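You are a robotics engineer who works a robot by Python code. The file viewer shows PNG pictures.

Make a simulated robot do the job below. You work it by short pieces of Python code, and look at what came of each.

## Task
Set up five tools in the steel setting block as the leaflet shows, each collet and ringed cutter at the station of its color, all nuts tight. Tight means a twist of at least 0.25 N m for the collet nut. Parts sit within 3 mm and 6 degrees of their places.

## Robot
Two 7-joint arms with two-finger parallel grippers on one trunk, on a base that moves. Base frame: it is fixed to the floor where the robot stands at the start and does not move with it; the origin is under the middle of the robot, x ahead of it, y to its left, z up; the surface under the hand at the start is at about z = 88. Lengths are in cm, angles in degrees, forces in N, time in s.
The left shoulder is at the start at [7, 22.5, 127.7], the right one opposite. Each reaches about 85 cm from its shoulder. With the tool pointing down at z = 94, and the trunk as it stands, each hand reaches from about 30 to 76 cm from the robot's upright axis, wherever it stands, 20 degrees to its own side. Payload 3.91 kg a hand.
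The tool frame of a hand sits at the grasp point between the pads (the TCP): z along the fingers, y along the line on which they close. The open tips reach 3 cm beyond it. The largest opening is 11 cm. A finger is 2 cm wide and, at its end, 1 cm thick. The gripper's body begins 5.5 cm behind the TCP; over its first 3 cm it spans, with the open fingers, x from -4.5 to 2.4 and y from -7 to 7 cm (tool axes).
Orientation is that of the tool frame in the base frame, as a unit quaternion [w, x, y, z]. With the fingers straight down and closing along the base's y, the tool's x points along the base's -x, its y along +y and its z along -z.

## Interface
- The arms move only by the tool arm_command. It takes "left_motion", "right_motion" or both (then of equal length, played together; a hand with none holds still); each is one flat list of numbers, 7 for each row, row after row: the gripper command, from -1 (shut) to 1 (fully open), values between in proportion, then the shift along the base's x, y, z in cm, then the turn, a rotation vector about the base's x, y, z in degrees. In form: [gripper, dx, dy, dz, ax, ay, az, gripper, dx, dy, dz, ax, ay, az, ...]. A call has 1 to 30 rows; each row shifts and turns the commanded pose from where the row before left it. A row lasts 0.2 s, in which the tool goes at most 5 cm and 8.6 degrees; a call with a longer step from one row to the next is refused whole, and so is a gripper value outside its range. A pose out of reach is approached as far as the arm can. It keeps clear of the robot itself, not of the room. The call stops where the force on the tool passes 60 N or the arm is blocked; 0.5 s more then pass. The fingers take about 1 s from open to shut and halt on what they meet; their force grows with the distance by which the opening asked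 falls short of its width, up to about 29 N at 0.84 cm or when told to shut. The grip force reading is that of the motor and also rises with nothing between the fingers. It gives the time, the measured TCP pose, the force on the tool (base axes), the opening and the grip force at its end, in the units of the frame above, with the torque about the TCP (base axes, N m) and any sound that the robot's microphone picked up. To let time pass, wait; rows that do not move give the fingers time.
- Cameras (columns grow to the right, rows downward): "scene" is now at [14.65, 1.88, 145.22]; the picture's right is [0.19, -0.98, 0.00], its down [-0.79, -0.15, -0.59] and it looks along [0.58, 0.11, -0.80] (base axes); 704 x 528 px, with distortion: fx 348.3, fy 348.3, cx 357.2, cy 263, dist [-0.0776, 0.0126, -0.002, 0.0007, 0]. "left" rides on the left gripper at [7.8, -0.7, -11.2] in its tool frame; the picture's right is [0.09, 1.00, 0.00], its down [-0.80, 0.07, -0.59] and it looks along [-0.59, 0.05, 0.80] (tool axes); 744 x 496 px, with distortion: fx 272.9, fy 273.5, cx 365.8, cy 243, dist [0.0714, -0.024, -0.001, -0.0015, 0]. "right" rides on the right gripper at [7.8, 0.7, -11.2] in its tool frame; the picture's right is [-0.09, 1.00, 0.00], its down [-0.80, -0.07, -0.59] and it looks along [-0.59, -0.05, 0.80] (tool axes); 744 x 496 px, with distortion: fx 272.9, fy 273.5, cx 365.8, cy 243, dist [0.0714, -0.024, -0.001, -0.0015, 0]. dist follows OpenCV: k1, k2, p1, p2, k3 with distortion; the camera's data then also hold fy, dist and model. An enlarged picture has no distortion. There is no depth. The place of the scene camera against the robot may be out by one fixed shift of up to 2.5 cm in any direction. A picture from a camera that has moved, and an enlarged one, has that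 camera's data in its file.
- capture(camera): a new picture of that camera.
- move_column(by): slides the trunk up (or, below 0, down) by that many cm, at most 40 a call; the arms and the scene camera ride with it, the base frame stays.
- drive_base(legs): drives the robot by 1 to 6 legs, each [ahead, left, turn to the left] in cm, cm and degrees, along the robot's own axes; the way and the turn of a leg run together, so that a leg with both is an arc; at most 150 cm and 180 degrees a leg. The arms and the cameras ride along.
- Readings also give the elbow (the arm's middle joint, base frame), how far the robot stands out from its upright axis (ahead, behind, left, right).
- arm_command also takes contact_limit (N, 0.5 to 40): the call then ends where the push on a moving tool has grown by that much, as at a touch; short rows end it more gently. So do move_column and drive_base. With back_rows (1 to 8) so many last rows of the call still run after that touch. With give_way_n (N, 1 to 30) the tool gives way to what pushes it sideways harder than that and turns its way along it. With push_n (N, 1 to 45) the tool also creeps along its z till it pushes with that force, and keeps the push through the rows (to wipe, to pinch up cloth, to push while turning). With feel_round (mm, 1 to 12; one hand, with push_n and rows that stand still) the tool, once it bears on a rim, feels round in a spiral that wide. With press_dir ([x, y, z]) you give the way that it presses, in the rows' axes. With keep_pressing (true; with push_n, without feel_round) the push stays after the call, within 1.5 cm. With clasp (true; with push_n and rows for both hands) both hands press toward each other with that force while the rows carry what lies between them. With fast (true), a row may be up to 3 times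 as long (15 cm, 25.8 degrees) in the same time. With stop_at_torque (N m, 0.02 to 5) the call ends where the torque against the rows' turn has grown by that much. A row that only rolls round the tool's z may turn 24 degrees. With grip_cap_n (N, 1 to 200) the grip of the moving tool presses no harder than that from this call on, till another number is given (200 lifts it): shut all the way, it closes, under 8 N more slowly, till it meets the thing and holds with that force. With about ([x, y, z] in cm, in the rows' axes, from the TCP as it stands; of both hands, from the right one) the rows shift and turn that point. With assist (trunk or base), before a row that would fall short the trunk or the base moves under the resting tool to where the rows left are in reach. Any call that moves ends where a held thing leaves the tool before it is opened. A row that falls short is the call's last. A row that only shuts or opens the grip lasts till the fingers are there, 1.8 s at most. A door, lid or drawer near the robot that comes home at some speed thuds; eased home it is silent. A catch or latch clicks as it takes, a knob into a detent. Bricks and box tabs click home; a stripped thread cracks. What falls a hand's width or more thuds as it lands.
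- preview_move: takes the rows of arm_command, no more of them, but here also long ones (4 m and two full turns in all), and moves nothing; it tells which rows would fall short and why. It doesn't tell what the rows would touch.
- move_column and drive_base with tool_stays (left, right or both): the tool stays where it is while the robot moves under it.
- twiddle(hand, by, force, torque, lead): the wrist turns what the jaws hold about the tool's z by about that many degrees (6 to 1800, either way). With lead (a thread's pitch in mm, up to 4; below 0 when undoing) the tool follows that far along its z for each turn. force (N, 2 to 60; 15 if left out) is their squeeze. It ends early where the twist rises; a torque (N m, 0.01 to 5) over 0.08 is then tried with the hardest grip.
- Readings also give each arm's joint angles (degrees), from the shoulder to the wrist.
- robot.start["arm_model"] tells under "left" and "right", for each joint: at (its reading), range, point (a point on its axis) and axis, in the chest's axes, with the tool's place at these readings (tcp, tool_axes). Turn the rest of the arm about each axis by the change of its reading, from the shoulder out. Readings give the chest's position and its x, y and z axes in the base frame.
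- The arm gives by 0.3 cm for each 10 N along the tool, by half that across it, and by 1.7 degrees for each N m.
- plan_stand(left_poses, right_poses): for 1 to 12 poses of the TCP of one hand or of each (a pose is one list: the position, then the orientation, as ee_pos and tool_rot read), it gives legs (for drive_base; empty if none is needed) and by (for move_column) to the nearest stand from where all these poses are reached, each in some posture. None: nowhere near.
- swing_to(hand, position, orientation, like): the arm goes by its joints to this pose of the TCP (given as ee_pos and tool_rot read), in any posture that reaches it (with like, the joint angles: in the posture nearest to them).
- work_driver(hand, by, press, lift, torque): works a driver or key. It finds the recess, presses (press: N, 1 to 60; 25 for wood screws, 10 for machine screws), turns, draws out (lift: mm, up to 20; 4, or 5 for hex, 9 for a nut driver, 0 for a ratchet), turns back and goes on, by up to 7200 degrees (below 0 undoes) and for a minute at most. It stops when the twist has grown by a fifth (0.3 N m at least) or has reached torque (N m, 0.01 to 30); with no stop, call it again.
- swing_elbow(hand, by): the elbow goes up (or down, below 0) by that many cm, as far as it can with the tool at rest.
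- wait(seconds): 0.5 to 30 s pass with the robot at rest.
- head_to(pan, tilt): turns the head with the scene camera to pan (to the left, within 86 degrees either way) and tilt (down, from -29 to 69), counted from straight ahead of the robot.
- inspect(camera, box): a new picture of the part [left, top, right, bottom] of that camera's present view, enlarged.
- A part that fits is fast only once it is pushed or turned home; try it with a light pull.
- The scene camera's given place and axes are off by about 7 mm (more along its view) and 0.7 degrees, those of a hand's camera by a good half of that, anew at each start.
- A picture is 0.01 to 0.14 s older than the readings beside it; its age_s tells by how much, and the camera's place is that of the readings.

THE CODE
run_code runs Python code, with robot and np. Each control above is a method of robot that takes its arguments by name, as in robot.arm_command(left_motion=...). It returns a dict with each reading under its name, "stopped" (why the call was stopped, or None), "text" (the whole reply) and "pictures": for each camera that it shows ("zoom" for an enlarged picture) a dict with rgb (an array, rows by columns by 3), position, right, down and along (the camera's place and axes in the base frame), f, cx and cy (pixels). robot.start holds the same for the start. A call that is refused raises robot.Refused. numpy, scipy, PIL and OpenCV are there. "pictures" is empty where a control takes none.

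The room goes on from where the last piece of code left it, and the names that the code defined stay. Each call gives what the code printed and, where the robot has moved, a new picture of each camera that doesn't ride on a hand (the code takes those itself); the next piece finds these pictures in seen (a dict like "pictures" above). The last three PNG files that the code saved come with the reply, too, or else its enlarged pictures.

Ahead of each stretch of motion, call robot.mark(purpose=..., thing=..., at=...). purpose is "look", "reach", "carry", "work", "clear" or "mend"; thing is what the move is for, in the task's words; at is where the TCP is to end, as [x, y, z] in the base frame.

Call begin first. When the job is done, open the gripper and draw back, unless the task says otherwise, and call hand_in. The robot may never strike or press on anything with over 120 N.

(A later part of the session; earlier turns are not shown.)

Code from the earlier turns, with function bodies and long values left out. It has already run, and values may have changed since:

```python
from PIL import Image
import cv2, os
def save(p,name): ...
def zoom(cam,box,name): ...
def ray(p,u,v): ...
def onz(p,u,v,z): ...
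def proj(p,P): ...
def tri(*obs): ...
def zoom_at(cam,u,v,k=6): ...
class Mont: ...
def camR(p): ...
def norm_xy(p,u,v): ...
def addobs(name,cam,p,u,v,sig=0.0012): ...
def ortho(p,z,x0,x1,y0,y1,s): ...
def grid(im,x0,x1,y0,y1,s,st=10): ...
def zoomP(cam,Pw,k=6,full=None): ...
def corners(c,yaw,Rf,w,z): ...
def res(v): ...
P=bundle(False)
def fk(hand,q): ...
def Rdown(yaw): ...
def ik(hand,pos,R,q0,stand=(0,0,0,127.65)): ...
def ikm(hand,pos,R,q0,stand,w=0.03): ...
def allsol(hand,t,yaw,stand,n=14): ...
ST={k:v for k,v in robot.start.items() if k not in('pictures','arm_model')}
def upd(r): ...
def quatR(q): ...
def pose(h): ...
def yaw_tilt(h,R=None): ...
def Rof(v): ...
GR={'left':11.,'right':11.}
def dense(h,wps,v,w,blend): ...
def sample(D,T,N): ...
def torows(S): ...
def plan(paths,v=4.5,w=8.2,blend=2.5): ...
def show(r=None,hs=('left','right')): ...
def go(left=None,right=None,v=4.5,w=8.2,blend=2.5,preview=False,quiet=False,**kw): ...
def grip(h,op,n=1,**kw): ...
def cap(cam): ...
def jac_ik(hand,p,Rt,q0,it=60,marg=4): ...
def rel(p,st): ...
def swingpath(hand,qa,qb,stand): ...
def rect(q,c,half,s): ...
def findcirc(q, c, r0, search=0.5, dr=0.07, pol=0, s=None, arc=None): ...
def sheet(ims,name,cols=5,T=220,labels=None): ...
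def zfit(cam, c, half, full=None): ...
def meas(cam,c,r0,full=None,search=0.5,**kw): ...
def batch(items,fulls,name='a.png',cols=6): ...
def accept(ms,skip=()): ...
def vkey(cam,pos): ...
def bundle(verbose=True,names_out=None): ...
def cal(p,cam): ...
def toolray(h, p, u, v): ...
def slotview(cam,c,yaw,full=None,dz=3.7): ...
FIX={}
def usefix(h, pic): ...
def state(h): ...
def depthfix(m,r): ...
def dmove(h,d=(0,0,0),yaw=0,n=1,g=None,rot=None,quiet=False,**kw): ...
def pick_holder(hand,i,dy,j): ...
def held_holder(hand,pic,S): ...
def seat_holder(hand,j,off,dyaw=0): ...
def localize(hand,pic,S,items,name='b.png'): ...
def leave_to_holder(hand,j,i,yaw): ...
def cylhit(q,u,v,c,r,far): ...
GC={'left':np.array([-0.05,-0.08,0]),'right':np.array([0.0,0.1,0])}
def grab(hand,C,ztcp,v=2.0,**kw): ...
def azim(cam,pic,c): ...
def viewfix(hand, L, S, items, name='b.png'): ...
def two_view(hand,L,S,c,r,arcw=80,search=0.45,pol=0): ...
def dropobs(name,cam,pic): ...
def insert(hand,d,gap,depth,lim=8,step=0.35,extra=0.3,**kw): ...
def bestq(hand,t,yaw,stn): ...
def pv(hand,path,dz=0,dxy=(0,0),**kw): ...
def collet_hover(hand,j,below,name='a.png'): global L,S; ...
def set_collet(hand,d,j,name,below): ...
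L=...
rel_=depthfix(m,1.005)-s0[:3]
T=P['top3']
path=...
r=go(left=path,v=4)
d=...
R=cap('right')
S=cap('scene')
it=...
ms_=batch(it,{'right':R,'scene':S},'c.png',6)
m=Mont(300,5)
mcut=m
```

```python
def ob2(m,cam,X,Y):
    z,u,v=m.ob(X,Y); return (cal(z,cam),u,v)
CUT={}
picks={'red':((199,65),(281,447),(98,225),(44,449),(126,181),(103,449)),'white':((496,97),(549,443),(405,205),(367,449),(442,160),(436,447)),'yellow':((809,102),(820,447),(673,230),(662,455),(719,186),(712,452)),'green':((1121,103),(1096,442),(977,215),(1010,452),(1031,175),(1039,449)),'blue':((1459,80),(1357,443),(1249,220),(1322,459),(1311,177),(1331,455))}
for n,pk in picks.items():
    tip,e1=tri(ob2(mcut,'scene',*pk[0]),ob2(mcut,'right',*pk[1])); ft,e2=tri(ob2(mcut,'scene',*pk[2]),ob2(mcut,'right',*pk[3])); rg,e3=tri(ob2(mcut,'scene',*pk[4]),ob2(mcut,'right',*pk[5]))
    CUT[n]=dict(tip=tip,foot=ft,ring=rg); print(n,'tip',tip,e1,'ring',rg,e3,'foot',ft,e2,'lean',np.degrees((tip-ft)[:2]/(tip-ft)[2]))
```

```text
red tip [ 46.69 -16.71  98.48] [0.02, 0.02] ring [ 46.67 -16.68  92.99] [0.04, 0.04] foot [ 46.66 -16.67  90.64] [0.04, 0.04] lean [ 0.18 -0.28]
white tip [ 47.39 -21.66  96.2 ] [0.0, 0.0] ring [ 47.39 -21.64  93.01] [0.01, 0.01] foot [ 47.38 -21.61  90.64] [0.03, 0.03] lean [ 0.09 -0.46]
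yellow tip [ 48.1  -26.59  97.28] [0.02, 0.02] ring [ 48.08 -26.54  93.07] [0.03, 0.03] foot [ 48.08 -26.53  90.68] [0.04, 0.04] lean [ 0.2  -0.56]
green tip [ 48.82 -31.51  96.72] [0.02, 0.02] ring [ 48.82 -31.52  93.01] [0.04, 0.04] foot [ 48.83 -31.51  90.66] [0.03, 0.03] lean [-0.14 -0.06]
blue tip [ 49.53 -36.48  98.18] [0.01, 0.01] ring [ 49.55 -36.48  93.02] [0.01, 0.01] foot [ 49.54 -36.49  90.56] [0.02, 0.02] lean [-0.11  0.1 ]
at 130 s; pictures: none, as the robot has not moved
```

```python
s0=state('left'); c=P['yelcolC']; nA=P['nutA']
pl=[dict(p=s0[:3]+[0,0,3.7],b=1.5),dict(p=[49,10,108],b=6),dict(p=[nA[0],nA[1],100.5],yaw=-60,g=5.8)]
pr=[dict(p=[c[0],c[1],97.2],yaw=17,g=3.6)]
go(left=pl,right=pr,preview=True)
robot.mark(purpose='reach',thing='yellow collet',at=[c[0],c[1],92.95])
go(left=pl,right=pr)
R=cap('right'); S=cap('scene'); save(R,'a.png')
it=[('yelcolC','right',np.r_[c[:2],91.4],1.0,dict(dr=0.03))]+[('col%d'%i,'scene',np.r_[P['top%d'%i][:2],102.75],1.0,dict(dr=0.03)) for i in (1,2,3,4)]
ms_=batch(it,{'right':R,'scene':S},'b.png',6); print(depthfix(ms_[0],1.0)); zf=ms_[0]['z']; save(zf,'c.png')
```

```text
12 rows; every row is in reach
left p [ 43.29  32.52 100.59] yaw -60.3 tilt [-0.02 -0.04] F [ 0.3 -0.5  0.3] M [ 0.   -0.03 -0.02] open 5.75 gf 0.0 q [ 114.   89. -130.  118.  -76.   -7.   57.]
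right p [ 58.56 -36.91  97.27] yaw 17.0 tilt [0. 0.] F [ 0.3 -0.9  0.5] M [-0.02  0.   -0.02] open 3.64 gf 0.0 q [  99.   48. -125.   92.  -62.    5.  116.]
t 134.1 stopped None ["left joints allow a turn about the tool's z of: [230.0, -110.0]", "right joints allow a turn about the tool's z of: [60.0, -290.0]"]
0 yelcolC right [ 58.5  -37.18  91.4 ] d [-0.1  -0.14] r 0.995 ok 0.75
1 col1 scene [ 53.2    4.97 102.75] d [ 0.02 -0.01] r 1.002 ok 0.97
2 col2 scene [ 54.38  -3.01 102.75] d [ 0.05 -0.04] r 1.002 ok 0.97
3 col3 scene [ 55.46 -10.98 102.75] d [ 0.03 -0.04] r 1.004 ok 0.98
4 col4 scene [ 56.69 -18.85 102.75] d [ 0.09 -0.03] r 0.999 ok 0.99
[ 58.54 -37.17  91.32]
at 134 s; pictures: scene, a.png, b.png, c.png
```

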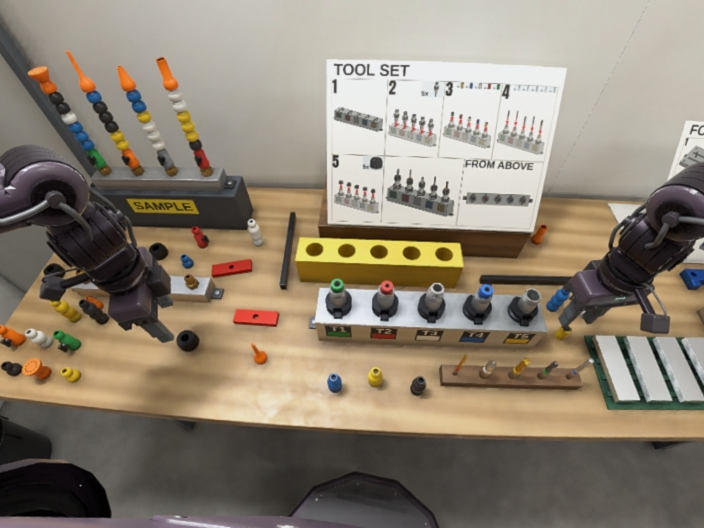

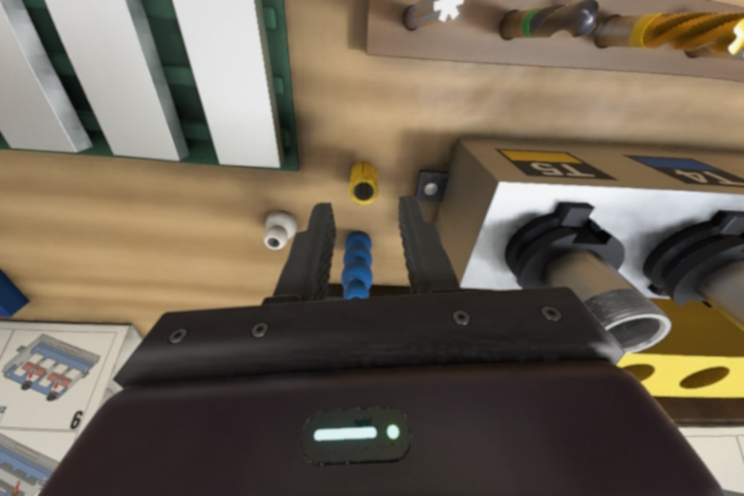

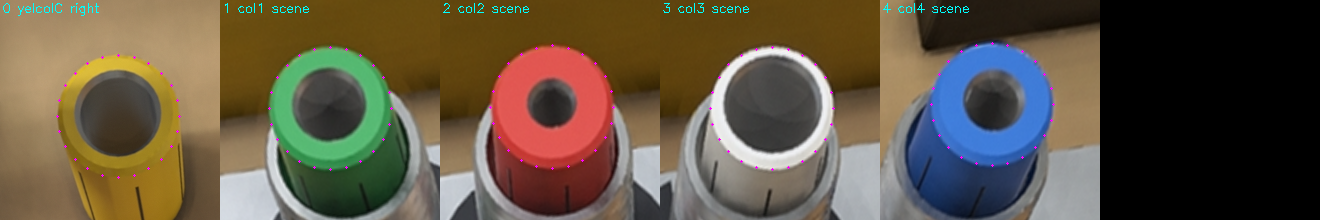

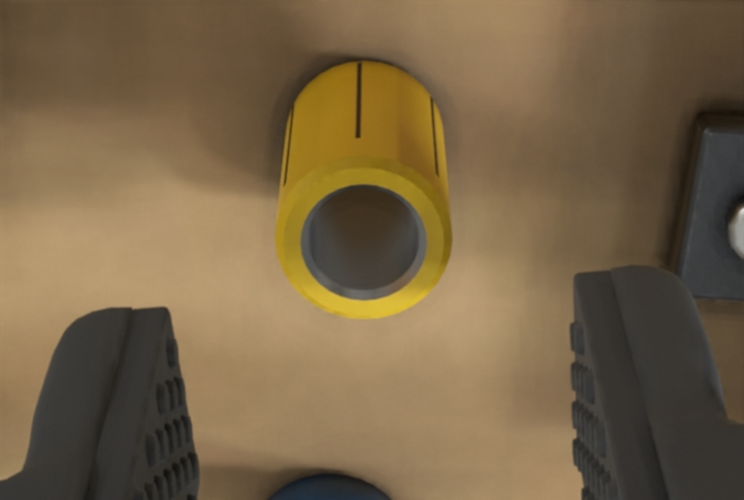

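```python
pp=[]
for uv in ((168,308),(575,274)):
    o,d_=toolray('right',zf,*uv); pp.append(o+d_*(3-o[2])/d_[2])
print(pp); GC['right']=np.array([0.0,(pp[0][1]+pp[1][1])/2,0])
C=depthfix(ms_[0],0.997)
grab('right',C,92.95)
Rg=cap('right'); s0=state('right'); m=meas('right',s0[:3]-[0,0,1.6],1.0,Rg,dr=0.04); rel_=depthfix(m,1.0)-s0[:3]; print('top rel',rel_); save(m['z'],'c.png')
T=P['top5']
path=[dict(p=s0[:3]+[0,0,3],v=2.5,b=0.5),dict(p=s0[:3]+[0,0,16.2],b=3.5),dict(p=[T[0],T[1],108.1],yaw=20)]
t=pv('right',path+[dict(p=[T[0],T[1],104.6])],v=4)
if 'every row' in t and rel_[2]>-1.9 and ST['right_opening']>1.6:
    robot.mark(purpose='carry',thing='yellow collet to station T5',at=[T[0],T[1],104.8])
    r=go(right=path,v=4)
    if not r['stopped']: d=collet_hover('right',5,-rel_[2]+2.88)
```

```text
[array([ 0.94, -2.03,  3.  ]), array([0.95, 1.87, 3.  ])]
right p [ 58.4  -37.18  92.83] yaw 17.0 tilt [-0.01  0.05] F [-0.6 -0.6 -0.3] M [-0.02 -0.03  0.  ] open 1.8 gf 29.1 q [  93.   46. -125.   87.  -57.    4.  114.]
t 136.2 stopped None ['left_mean force: [-0.25, 0.09, 0.09]', 'right_mean force: [-0.04, 0.37, -0.15]', "right joints allow a turn about the tool's z of: [60.0, -290.0]"]
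top rel [ 0.27  0.1  -1.48]
   9 rows; every row is in reach
right p [ 57.83 -26.5  108.24] yaw 20.1 tilt [-0.01  0.05] F [ 1.  -0.4 -1.6] M [ 0.01  0.04 -0.03] open 1.8 gf 29.2 q [ 108.   40. -115.  101.  -75.   11.  129.]
t 138.3 stopped None ["right joints allow a turn about the tool's z of: [40.0, -310.0]"]
0 top5 right [ 57.82 -26.78 101.73] d [ 0.08 -0.09] r 1.116 ok 0.81
1 top5 scene [ 57.72 -26.77 101.73] d [-0.02 -0.08] r 1.314 ok 0.82
2 top4 scene [ 56.62 -18.78 101.73] d [0.02 0.04] r 1.227 ok 0.74
hand [ 57.95 -26.41 103.88] 0.995 scene [ 57.95 -26.53 103.88] 1.002 tri [ 57.84 -26.45 104.05] [0.02, 0.02] delta [-0.1  -0.25 -2.32] below tcp 4.191975518442987 | hand only [-0.21 -0.28 -2.15]
at 138 s; pictures: scene, c.png, b.png, a.png
```

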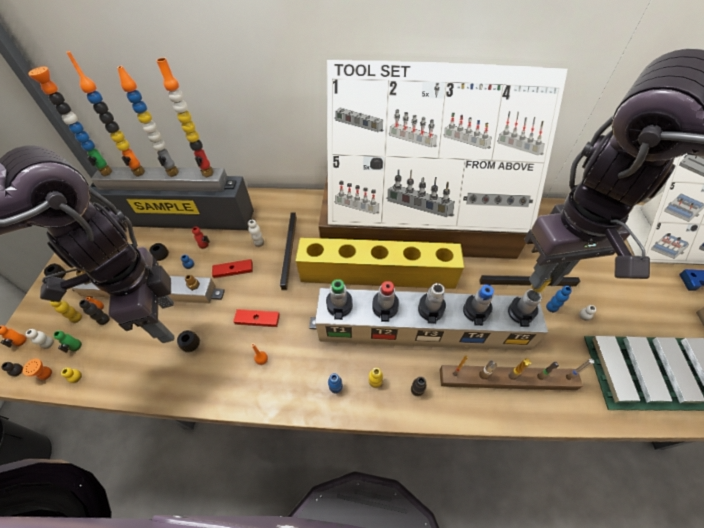

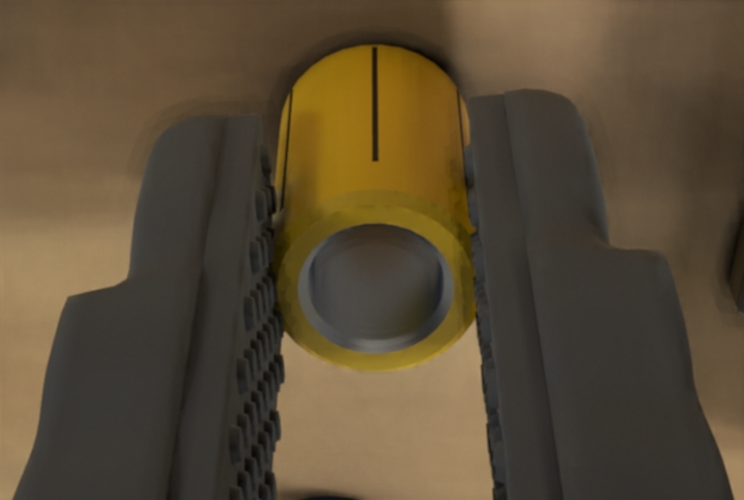

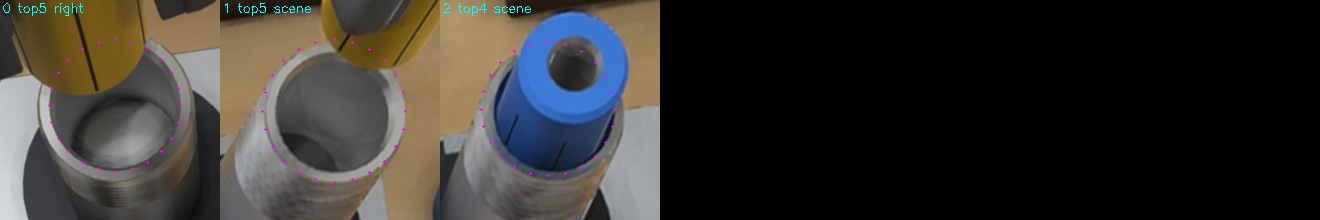

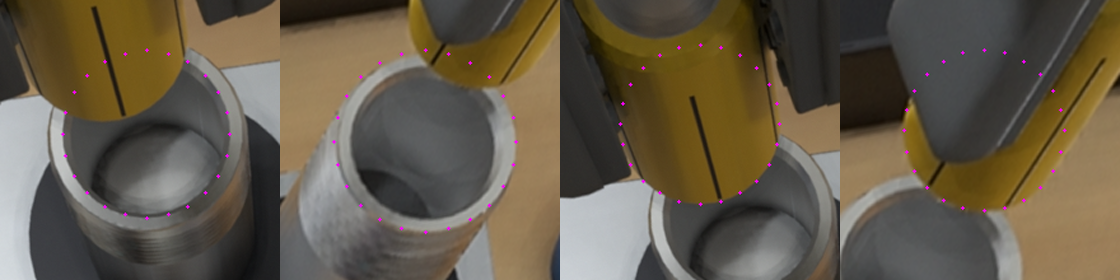

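```python
for i,m in zip((1,2,3,4),ms_[1:]): P['col%d'%i]=m['C'].copy()
m1=meas('scene',P['top5'],1.105,S,search=0.3,dr=0.01,pol=1); print(m1['C']-P['top5'],m1['r'])
mm=[meas('scene',P['col%d'%i],1.0,S,dr=0.02) for i in (3,4)]; print([m['C']-P['col%d'%i] for m,i in zip(mm,(3,4))])
m2=meas('right',P['top5'],1.105,L,search=0.3,dr=0.01,pol=1,arc=(azim('right',L,P['top5']),125)); print(m2['C']-P['top5'],m2['r'])
m3=meas('right',P['top5'],1.278,L,search=0.3,dr=0.01,arc=(azim('right',L,P['top5']),125)); print(m3['C']-P['top5'],m3['r'])
m4=meas('right',P['col4'],1.0,L,dr=0.03); print(m4['C']-P['col4'],m4['r'])
s0=state('right'); mt_=meas('right',s0[:3]-[0,0,1.4],1.0,L,dr=0.04); print('top',mt_['C']-s0[:3],mt_['r'],depthfix(mt_,1.0)-s0[:3])
sheet([m1['ov'],m2['ov'],m3['ov'],m4['ov'],mt_['ov']],'a.png',5,260)
```

```text
[-0.04 -0.11  0.  ] 1.1116742363116259
[array([-0.01, -0.08,  0.  ]), array([-0.02, -0.08,  0.  ])]
[ 0.08 -0.09  0.  ] 1.1168875079099687
[ 0.08 -0.09  0.  ] 1.2804674780297594
[0.06 0.04 0.  ] 1.007971564196896
top [ 0.2  -0.02 -1.4 ] 0.9908699783365496 [ 0.27  0.   -1.52]
at 138 s; pictures: a.png
```

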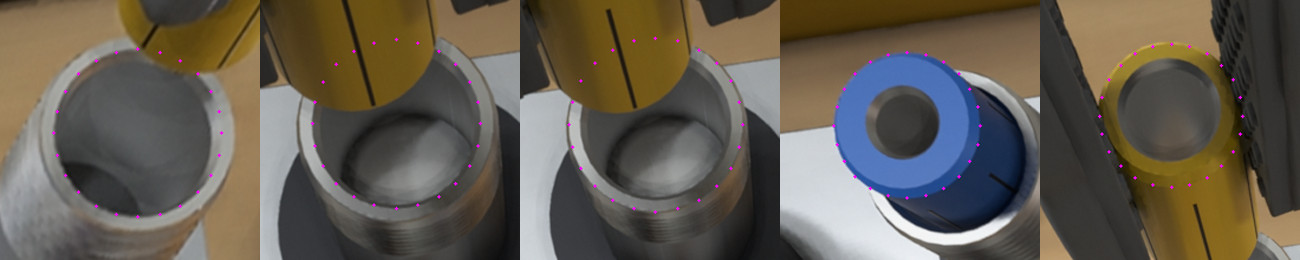

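```python
ok=set_collet('right',np.array([-0.18,-0.27,-2.2]),5,'yellow collet',4.3)
```

```text
right p [ 57.54 -26.81 104.8 ] yaw 20.1 tilt [0.05 0.01] F [ 0.7  0.8 -0.3] M [0.04 0.   0.02] open 1.8 gf 29.6 q [ 105.   40. -117.  100.  -71.    8.  129.]
stopped:  went down 3.44 of 3.43 []
right p [ 57.52 -26.89 104.79] yaw 20.1 tilt [-0.01  0.05] F [ 1.2 -0.3  0.3] M [-0.03 -0.01 -0.02] open 3.6 gf 0.0 q [ 105.   40. -117.  100.  -71.    8.  129.]
t 142.0 stopped None ['left_mean force: [0.03, -0.2, -0.16]', 'right_mean force: [0.14, 0.51, -0.15]', "right joints allow a turn about the tool's z of: [40.0, -310.0]"]
at 142 s; pictures: scene, c.png
```

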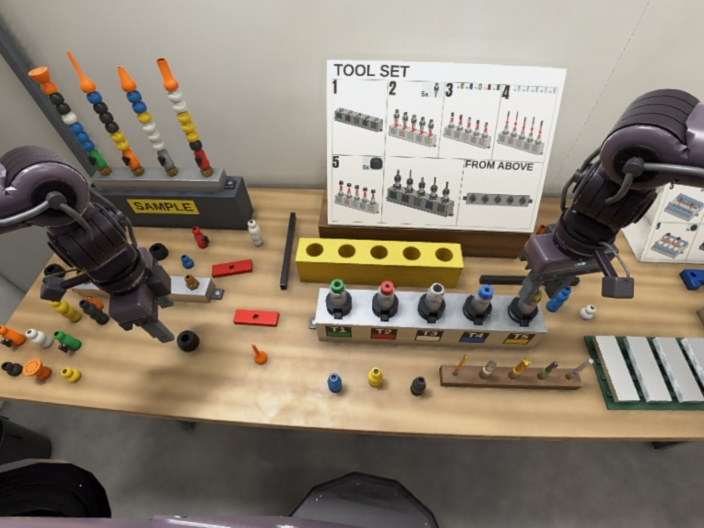

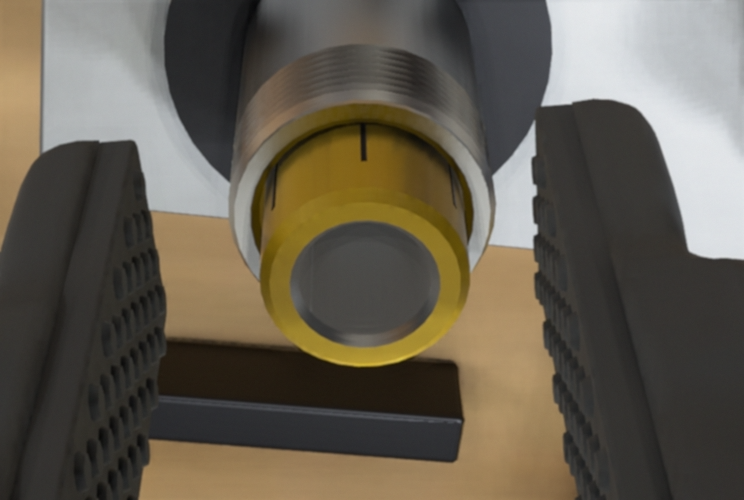

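```python
def to_cutter(n,yaw=17,g=3.0,up=3.0,via=None):
    global R,S
    s0=state('right'); c=CUT[n]['tip']; zh=max(c[2]+4.5,101.6)
    path=[dict(p=s0[:3]+[0,0,up],b=1.2)]+(via or [])+[dict(p=[c[0]+0.6,c[1]+0.3,zh+3],yaw=yaw,g=g,b=2.5),dict(p=[c[0],c[1],zh])]
    t=pv('right',path+[dict(p=[c[0],c[1],95.8])])
    if 'every row' not in t: return None
    robot.mark(purpose='reach',thing=n+'-ringed cutter',at=[c[0],c[1],95.8])
    go(right=path); R=cap('right'); S=cap('scene')
    z=zfit('right',(c+CUT[n]['foot'])/2,2.5,R); q=cal(z,'right'); im=np.ascontiguousarray(z['rgb']).copy()
    for k in ('tip','ring','foot'):
        u,v=proj(q,CUT[n][k])[0]; cv2.drawMarker(im,(int(round(u)),int(round(v))),(255,0,255),cv2.MARKER_CROSS,9,1); print(k,round(u,1),round(v,1))
    Image.fromarray(im).save('a.png'); return z
zc=to_cutter('green')
ms_=batch([('col5','scene',np.r_[P['top5'][:2],102.75],1.0,dict(dr=0.03)),('col4','scene',P['col4'],1.0,dict(dr=0.03)),('col5','right',np.r_[P['top5'][:2],102.75],1.0,dict(dr=0.03))],{'right':R,'scene':S},'b.png'); save(R,'c.png')
```

```text
6 rows; every row is in reach
right p [ 49.04 -31.89 101.48] yaw 16.9 tilt [-0.05  0.04] F [ 0.  -0.4  0.4] M [ 0.03 -0.01 -0.01] open 3.05 gf 0.0 q [ 105.   56. -122.  118.  -69.   -2.  132.]
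t 143.6 stopped None ["right joints allow a turn about the tool's z of: [40.0, -310.0]"]
tip 375.0 361.1
ring 371.1 226.4
foot 370.4 160.7
0 col5 scene [ 57.78 -26.76 102.75] d [ 0.04 -0.06] r 1.001 ok 0.99
1 col4 scene [ 56.67 -18.85 102.75] d [-0.02 -0.  ] r 1.000 ok 1.00
2 col5 right [ 57.24 -26.93 102.75] d [-0.5  -0.24] r 0.983 ok 0.62
at 144 s; pictures: scene, a.png, b.png, c.png
```

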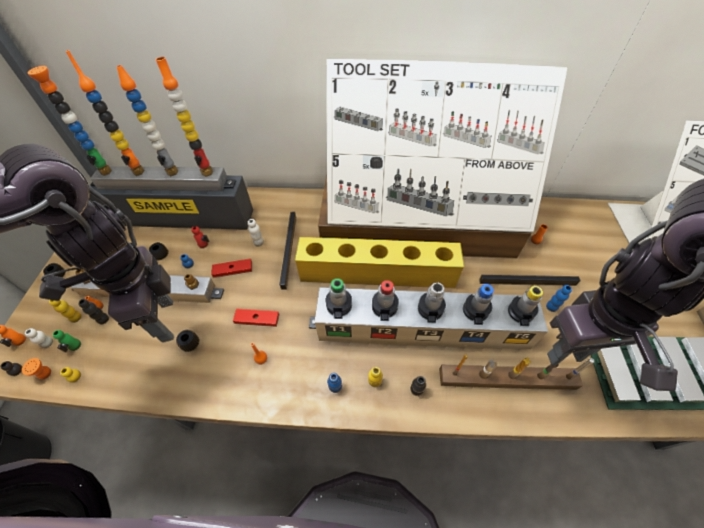

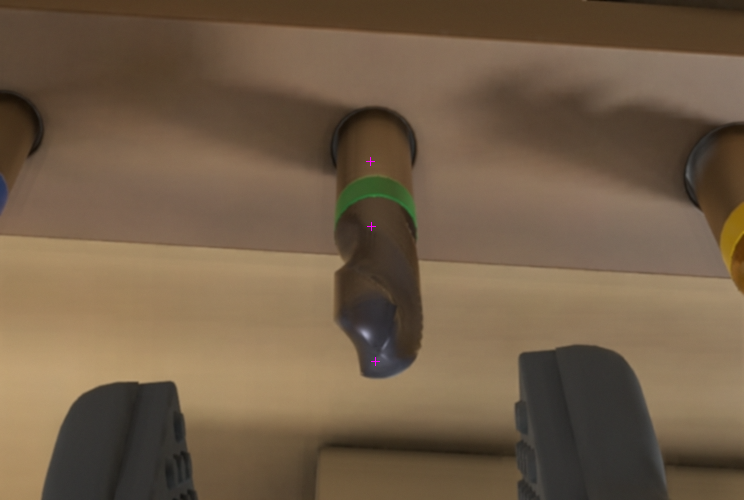

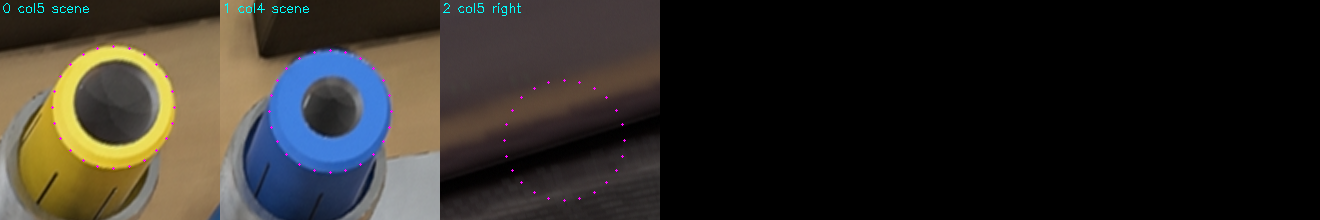

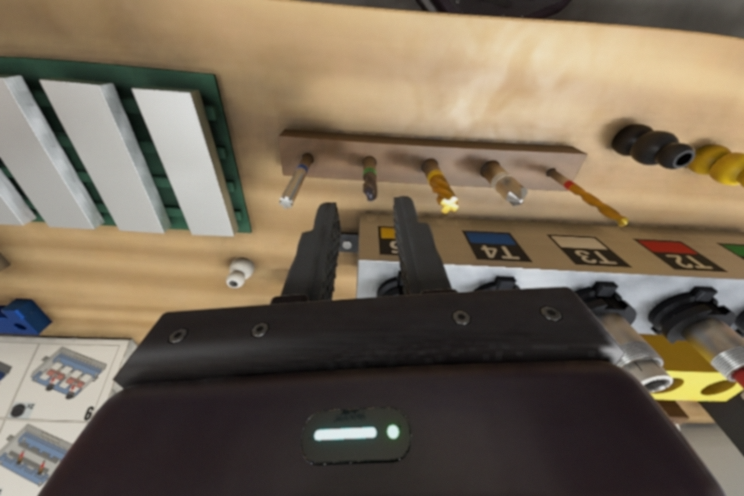

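```python
P['col5']=ms_[0]['C'].copy()
RC={'red':0.3,'blue':0.4,'green':0.5,'yellow':0.6,'white':0.7}
def aim_cutter(n):
    f=CUT[n]['foot'].copy(); f[2]=90.63; az=azim('right',R,f)
    m=meas('right',f,RC[n]+0.09,R,search=0.45,dr=0.12,arc=(az,100),pol=1)
    g=CUT[n]['ring'].copy(); g[:2]=m['C'][:2]; g[2]=93.15; m2=meas('right',g,RC[n]+0.01,R,search=0.2,dr=0.05,arc=(az,80))
    print('foot',m['C'],m['r'],'ring',m2['C'],m2['r'],'prior',CUT[n]['foot']); sheet([m['ov'],m2['ov']],'b.png',2,260); return m['C']
C=aim_cutter('green')
```

```text
foot [ 48.67 -31.5   90.63] 0.5973181195778648 ring [ 48.88 -31.46  93.15] 0.5204193126122009 prior [ 48.83 -31.51  90.66]
at 144 s; pictures: b.png
```

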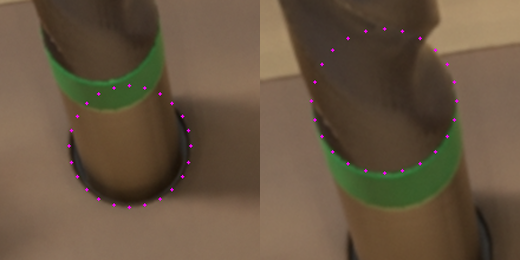

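```python
grab('right',np.array([48.76,-31.48]),95.8)
Rg=cap('right'); s0=state('right'); save(zoomP('right',s0[:3]-[0,0,2.5],6,Rg),'c.png'); sg=s0.copy()
T=P['col1']
path=[dict(p=s0[:3]+[0,0,3.0],v=2,b=0.5),dict(p=s0[:3]+[0,0,13.0],b=3.5),dict(p=[T[0]-4,T[1]-7,112.6],yaw=72,b=3),dict(p=[T[0],T[1],111.8],yaw=80)]
t=pv('right',path+[dict(p=[T[0],T[1],106.5])],v=4)
```

```text
right p [ 48.59 -31.28  95.68] yaw 16.8 tilt [-0.74 -0.46] F [ 1.1 -4.8  0.1] M [-0.25 -0.05 -0.01] open 0.88 gf 29.6 q [  97.   53. -125.  114.  -62.   -8.  131.]
t 145.7 stopped None ['left_mean force: [-0.04, 0.03, -0.17]', 'right_mean force: [0.37, -1.78, 0.4]', "right joints allow a turn about the tool's z of: [40.0, -310.0]"]
   16 rows; every row is in reach
at 146 s; pictures: scene, c.png
```

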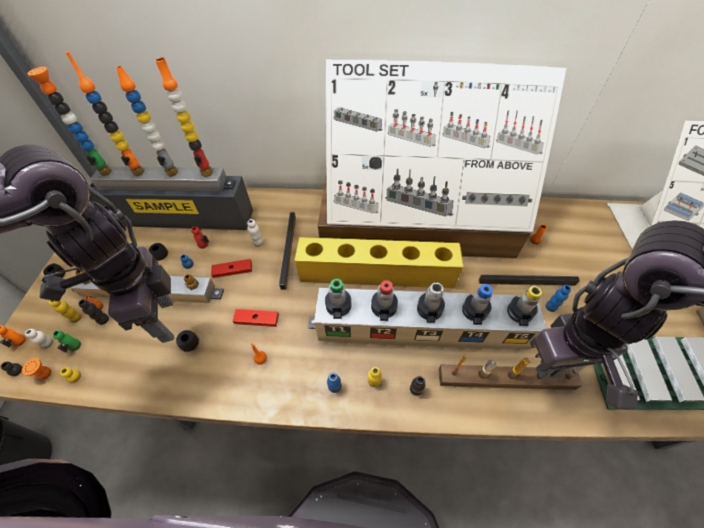

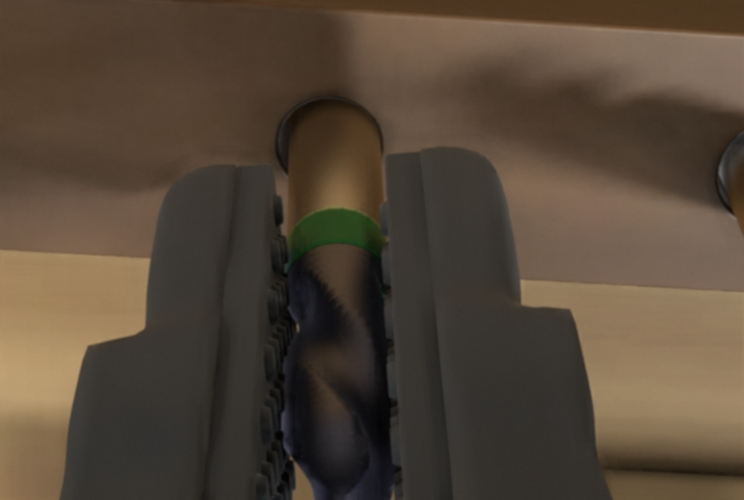

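```python
robot.mark(purpose='carry',thing='green-ringed cutter to station T1',at=[T[0],T[1],106.5])
FIX['right']=(ST['time'],np.r_[s0[:3],s0[3],0,0])
path=[dict(p=s0[:3]+[0.03,-0.25,0.3],v=1.0,b=0.1),dict(p=s0[:3]+[0.03,-0.25,3.0],v=2,b=0.5),dict(p=s0[:3]+[0,0,13.0],b=3.5),dict(p=[T[0]-4,T[1]-7,112.6],yaw=72,b=3),dict(p=[T[0],T[1],111.8],yaw=80,v=2.5)]
r=go(right=path,v=4)
R=cap('right'); S=cap('scene'); save(R,'c.png')
zh=zoomP('right',P['col1']+[0,0,3],5,R); zs=zoomP('scene',P['col1']+[0,0,2.5],6,S); save(zh,'a.png'); save(zs,'b.png')
```

```text
right p [ 53.13   5.15 111.97] yaw 80.2 tilt [ 0.09 -0.04] F [ 0.6  0.1 -0.1] M [0.   0.01 0.02] open 0.88 gf 29.0 q [ 114.  -12. -112.   77.  -68.   28.  100.]
t 149.5 stopped None ["right joints allow a turn about the tool's z of: [80.0, -80.0]"]
at 150 s; pictures: scene, c.png, a.png, b.png
```

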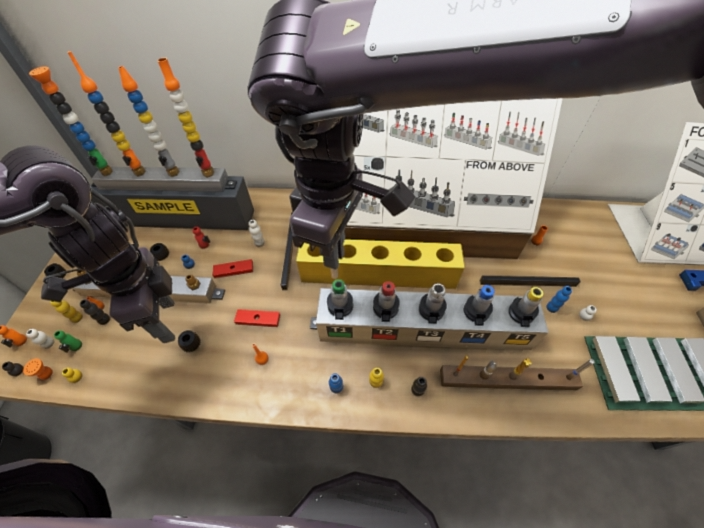

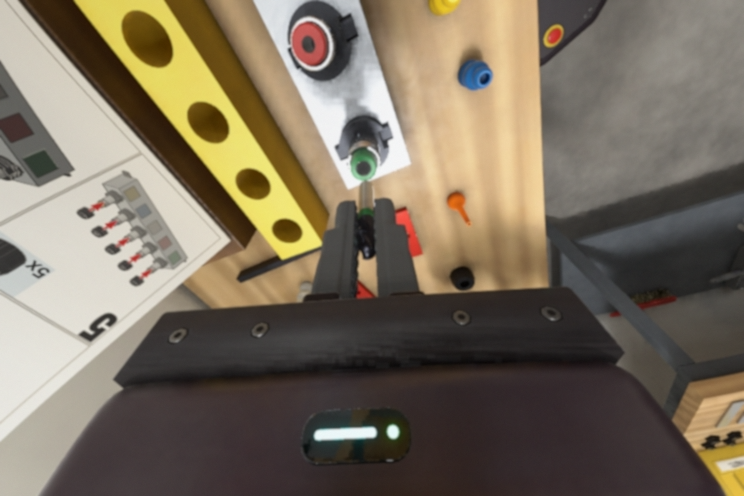

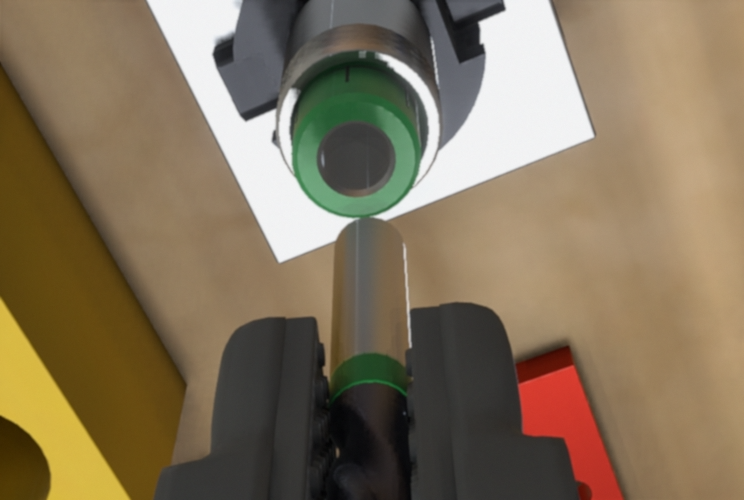

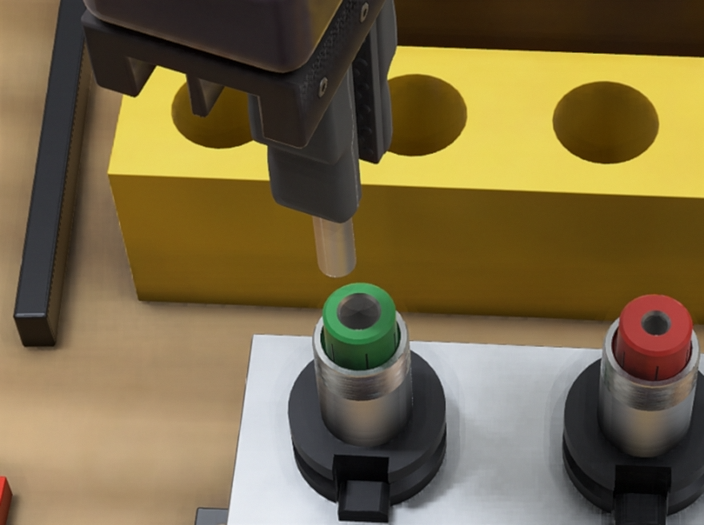

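```python
ZC=102.87
def cutter_meas(n,j,below,R,S,off=(0,0),name='a.png',search=0.5):
    c=np.r_[P['col%d'%j][:2],ZC]; rb=RC[n]+0.115; s0=state('right'); gap=s0[2]-below-ZC
    azh,azs=azim('right',R,c),azim('scene',S,c)
    a=meas('right',c-[0,0,0.1],1.0,R,dr=0.02,arc=(azh,180 if gap>1.8 else 135)); b=meas('scene',c-[0,0,0.1],1.0,S,dr=0.02,arc=(azs,180 if gap>1.2 else 135))
    a2=meas('right',np.r_[a['C'][:2],ZC],rb,R,search=0.12,dr=0.05,arc=(azh,180 if gap>1.8 else 110)); b2=meas('scene',np.r_[b['C'][:2],ZC],rb,S,search=0.12,dr=0.05,arc=(azs,180 if gap>1.2 else 110))
    print(' bore hand',a['C']-c,a2['C']-c,'%.3f'%a2['r'],'scene',b['C']-c,b2['C']-c,'%.3f'%b2['r'])
    dh=(a2['C']-c)*[1,1,0]; ds=(b2['C']-c)*[1,1,0]
    e=s0[:3]+[off[0],off[1],-below]
    mh=meas('right',e,RC[n],R,search=search,dr=0.02,arc=(azim('right',R,e),85)); ms=meas('scene',e,RC[n],S,search=search,dr=0.02,arc=(azim('scene',S,e),85))
    qa=cal(mh['z'],'right'); qa['position']=qa['position']-dh; qb=cal(ms['z'],'scene'); qb['position']=qb['position']-ds
    X,res=tri((qa,*mh['uv']),(qb,*ms['uv'])); d=c-X
    print(' hand',mh['C']-dh,'%.3f'%mh['r'],'scene',ms['C']-ds,'%.3f'%ms['r'],'tri',X,res,'DELTA',d,'end rel tcp',X+dh-s0[:3])
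    sheet([a2['ov'],b2['ov'],mh['ov'],ms['ov']],name,4,280); return d,X+dh-s0[:3]
d,e=cutter_meas('green',1,6.2,R,S)
```

```text
bore hand [ 0.13 -0.2  -0.1 ] [ 0.14 -0.2   0.  ] 0.607 scene [-0.   -0.05 -0.1 ] [-0.   -0.05  0.  ] 0.602
 hand [ 53.06   5.17 105.77] 0.471 scene [ 52.76   5.29 105.77] 0.495 tri [ 53.12   5.41 105.23] [0.0, 0.0] DELTA [ 0.08 -0.45 -2.36] end rel tcp [ 0.13  0.06 -6.74]
at 150 s; pictures: a.png
```

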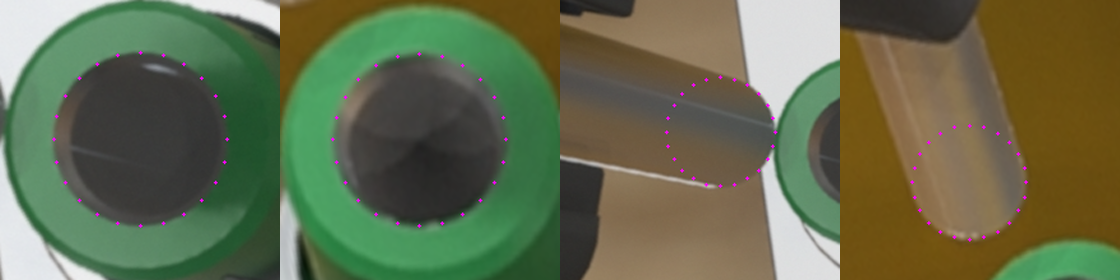

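```python
def approach(hand,d,dz):
    g=float(np.clip(GR[hand]/5.5-1,-1,1))
    rows=[g,float(d[0])*0.7,float(d[1])*0.7,-dz*0.45,0,0,0, g,float(d[0])*0.3,float(d[1])*0.3,-dz*0.4,0,0,0, g,0,0,-dz*0.15,0,0,0]
    r=upd(robot.arm_command(**{hand+'_motion':rows})); show(None,[hand]); return r
approach('right',d,-d[2]-0.65)
R=cap('right'); S=cap('scene'); d,e=cutter_meas('green',1,-e[2],R,S,off=e[:2],search=0.3)
save(zoomP('right',P['col1']+[0,0,1],6,R),'b.png')
```

```text
right p [ 53.37   4.91 110.27] yaw 80.2 tilt [ 0.03 -0.04] F [-0.5  0.3 -0.9] M [ 0.01 -0.05 -0.03] open 0.88 gf 28.9 q [ 112.  -12. -113.   78.  -67.   26.  100.]
 bore hand [ 0.02 -0.1  -0.1 ] [ 0.02 -0.1   0.  ] 0.609 scene [-0.02  0.   -0.1 ] [-0.01  0.01  0.  ] 0.608
 hand [ 53.37   4.92 103.53] 0.500 scene [ 53.37   4.92 103.53] 0.501 tri [ 53.37   4.92 103.53] [0.0, 0.0] DELTA [-0.17  0.05 -0.66] end rel tcp [ 0.02 -0.09 -6.74]
at 151 s; pictures: scene, a.png, b.png
```

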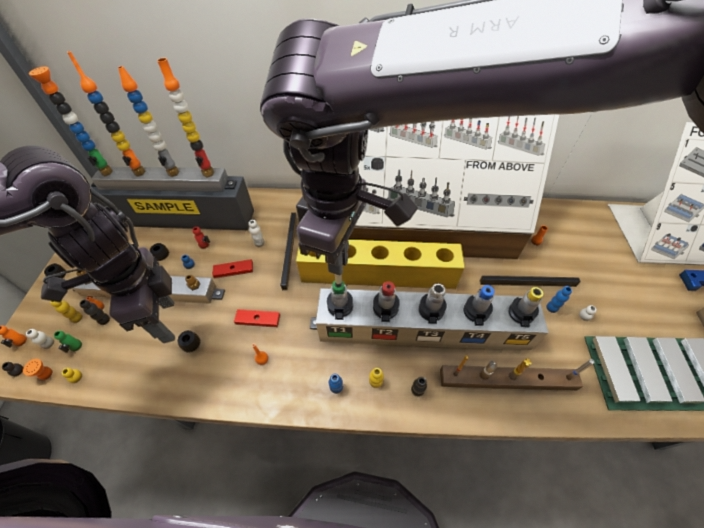

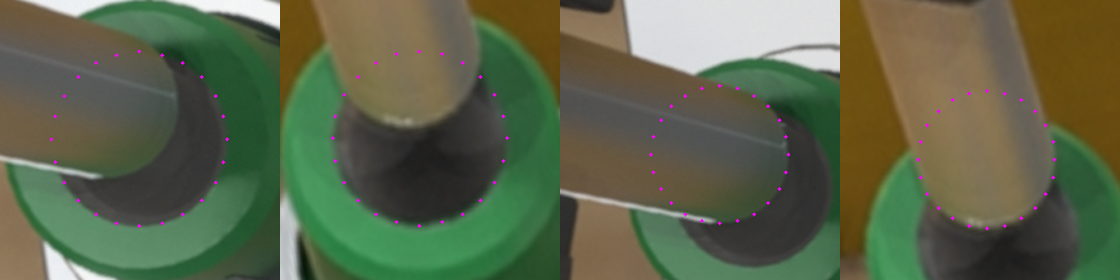

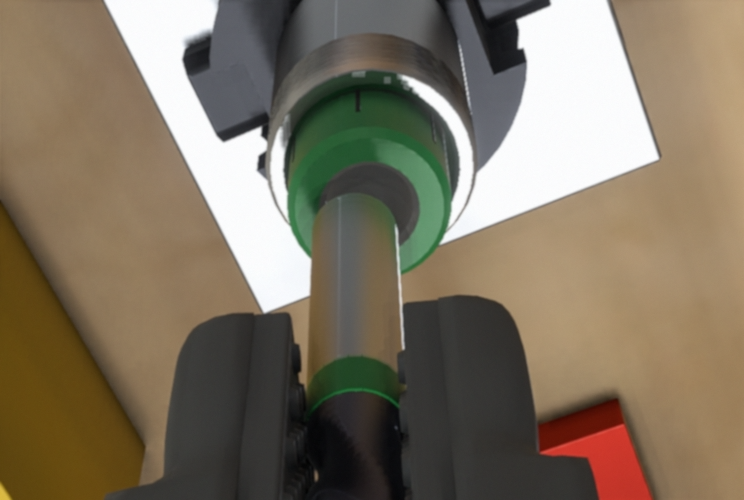

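```python
r=insert('right',d,-d[2],3.15,lim=8,extra=0.4)
R=cap('right'); S=cap('scene')
save(zoomP('right',P['col1']+[0,0,1],6,R),'a.png'); save(zoomP('scene',P['col1']+[0,0,1],6,S),'b.png')
```

```text
right p [ 53.13   4.84 106.48] yaw 80.2 tilt [ 0.09 -0.04] F [-0.4  0.5  4.7] M [-0.03 -0.04  0.02] open 0.88 gf 28.7 q [ 109.  -13. -116.   78.  -64.   24.  102.]
stopped:  went down 3.79 of 3.81 []
at 154 s; pictures: scene, a.png, b.png
```

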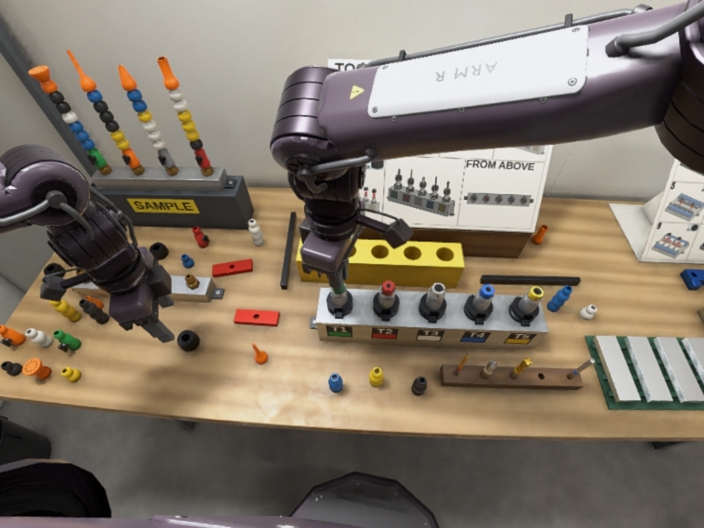

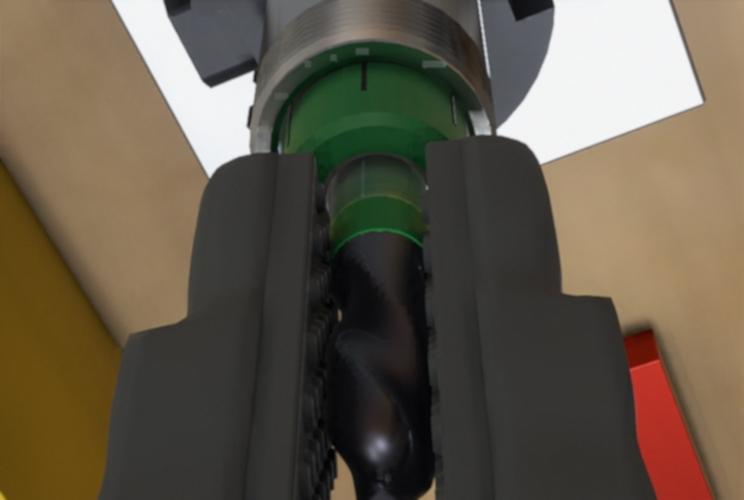

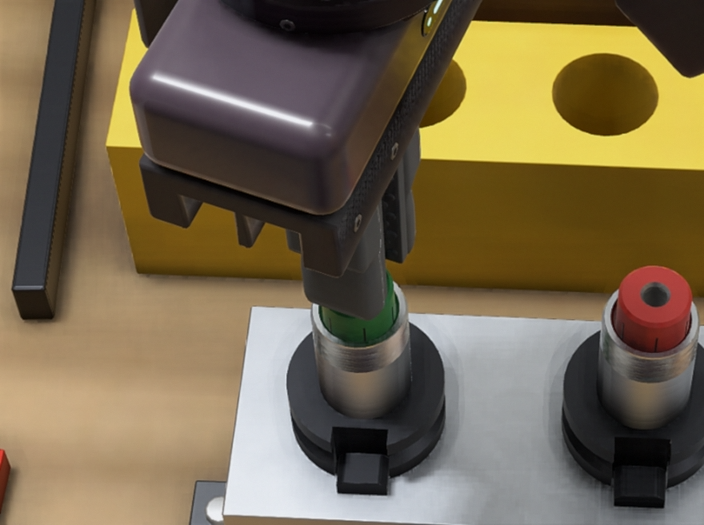

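```python
robot.mark(purpose='clear',thing='green-ringed cutter at T1',at=[53.2,5.0,112])
grip('right',2.8)
zc=to_cutter('red',yaw=20,g=2.8,up=6.0,via=[dict(p=[49.5,-6,110.5],yaw=50,b=4)])
C=aim_cutter('red'); save(zoomP('scene',P['col1']+[0,0,1],5,S),'c.png')
```

```text
right p [ 53.14   4.81 106.43] yaw 80.3 tilt [ 0.06 -0.07] F [ 0.  -0.7  1.4] M [0.02 0.01 0.01] open 2.81 gf 0.0 q [ 109.  -13. -116.   78.  -64.   23.  102.]
t 154.8 stopped None ['left_mean force: [-0.15, 0.2, -0.18]', 'right_mean force: [0.03, 0.07, 0.36]', "right joints allow a turn about the tool's z of: [80.0, -80.0]"]
   12 rows; every row is in reach
right p [ 46.59 -16.61 102.7 ] yaw 19.8 tilt [ 0.05 -0.04] F [-0.4 -0.7  0.8] M [-0.03 -0.02  0.01] open 2.81 gf 0.0 q [ 102.   30. -115.  118.  -68.    0.  156.]
t 157.5 stopped None ["right joints allow a turn about the tool's z of: [20.0, -340.0]"]
tip 373.6 396.2
ring 371.2 198.9
foot 370.2 136.7
foot [ 46.62 -16.83  90.63] 0.3958747143674035 ring [ 46.56 -16.84  93.15] 0.3025310120110061 prior [ 46.66 -16.67  90.64]
at 157 s; pictures: scene, a.png, b.png, c.png
```

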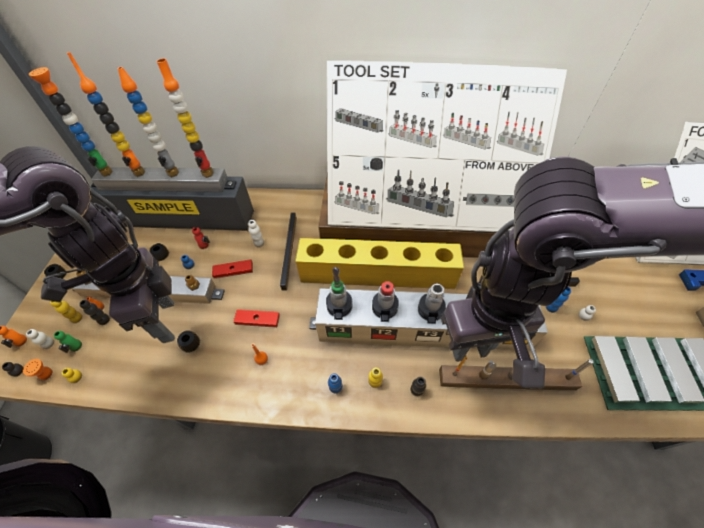

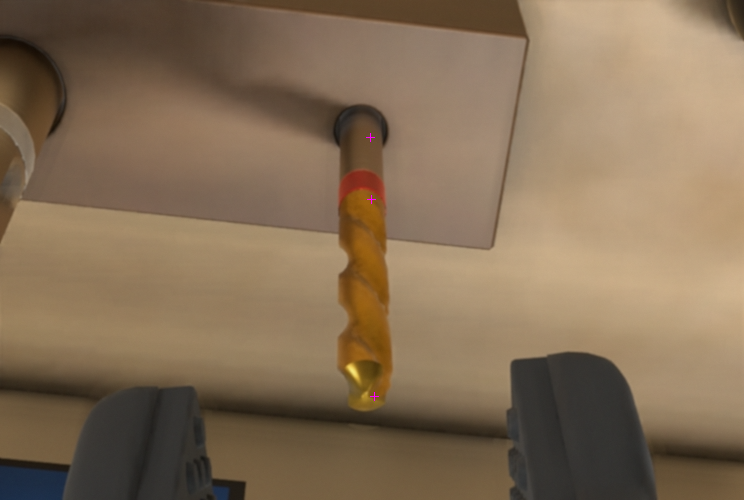

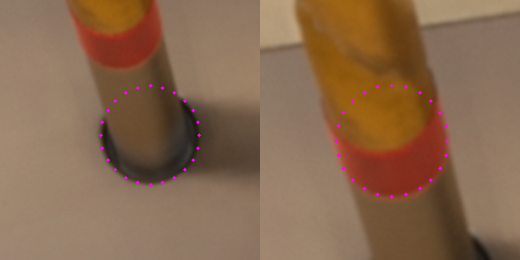

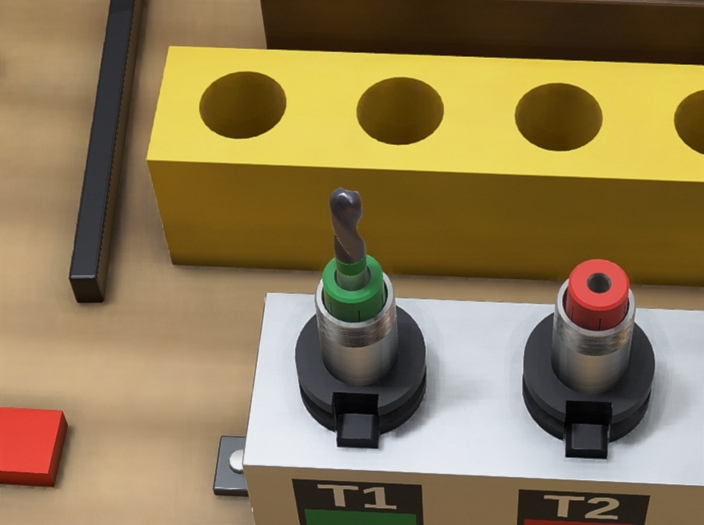

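```python
GC['right']=np.array([0,-0.03,0])
def take_cutter(n,j,C,yaw,via_dy=-5):
    global R,S
    grab('right',C,95.8); s0=state('right'); T=P['col%d'%j]; F=np.array(ST['right_force'])
    save(zoomP('right',s0[:3]-[0,0,2.5],6),'c.png')
    if abs(ST['right_opening']-2*RC[n]+0.12)>0.25: print('odd opening'); return None
    ease=np.r_[np.clip(F[:2]*0.04,-0.25,0.25),0] if np.hypot(*F[:2])>2.5 else np.zeros(3)
    FIX['right']=(ST['time'],np.r_[s0[:3],s0[3],0,0])
    path=[dict(p=s0[:3]+ease+[0,0,0.4],v=1.2,b=0.1),dict(p=s0[:3]+ease+[0,0,3.0],v=2,b=0.5),dict(p=s0[:3]+[0,0,13.5],b=3.0),dict(p=[T[0]-4,T[1]+via_dy,112.4],yaw=yaw-5,b=2.5),dict(p=[T[0],T[1],111.6],yaw=yaw,v=2.5)]
    t=pv('right',path+[dict(p=[T[0],T[1],106.5])],v=4)
    if 'every row' not in t: return None
    robot.mark(purpose='carry',thing='%s-ringed cutter to station T%d'%(n,j),at=[T[0],T[1],106.5])
    r=go(right=path,v=4)
    if r['stopped']: return None
    R=cap('right'); S=cap('scene'); return cutter_meas(n,j,6.75,R,S)
d,e=take_cutter('red',2,np.array([46.67,-16.82]),75)
```

```text
right p [ 46.68 -16.83  95.94] yaw 19.8 tilt [0.09 0.02] F [-0.3  1.5 -0.4] M [ 0.05  0.03 -0.02] open 0.53 gf 29.0 q [  95.   27. -121.  112.  -62.   -6.  152.]
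t 159.8 stopped None ['left_mean force: [0.06, 0.28, -0.04]', 'right_mean force: [-0.27, 0.44, -0.22]', "right joints allow a turn about the tool's z of: [20.0, -330.0]"]
   14 rows; every row is in reach
right p [ 54.35  -3.01 111.34] yaw 74.7 tilt [0.1  0.02] F [-0.9  0.   0.2] M [ 0.   -0.03  0.02] open 0.53 gf 29.4 q [ 116.    2. -115.   91.  -65.   25.  104.]
t 162.9 stopped None ["right joints allow a turn about the tool's z of: [70.0, -180.0]"]
 bore hand [ 0.09 -0.02 -0.1 ] [ 0.09 -0.02  0.  ] 0.406 scene [-0.03 -0.06 -0.1 ] [-0.03 -0.06  0.  ] 0.403
 hand [ 54.46  -2.9  104.59] 0.295 scene [ 54.44  -2.88 104.59] 0.305 tri [ 54.47  -2.88 104.54] [0.0, 0.0] DELTA [-0.09 -0.14 -1.67] end rel tcp [ 0.21  0.11 -6.8 ]
at 163 s; pictures: scene, c.png, a.png
```

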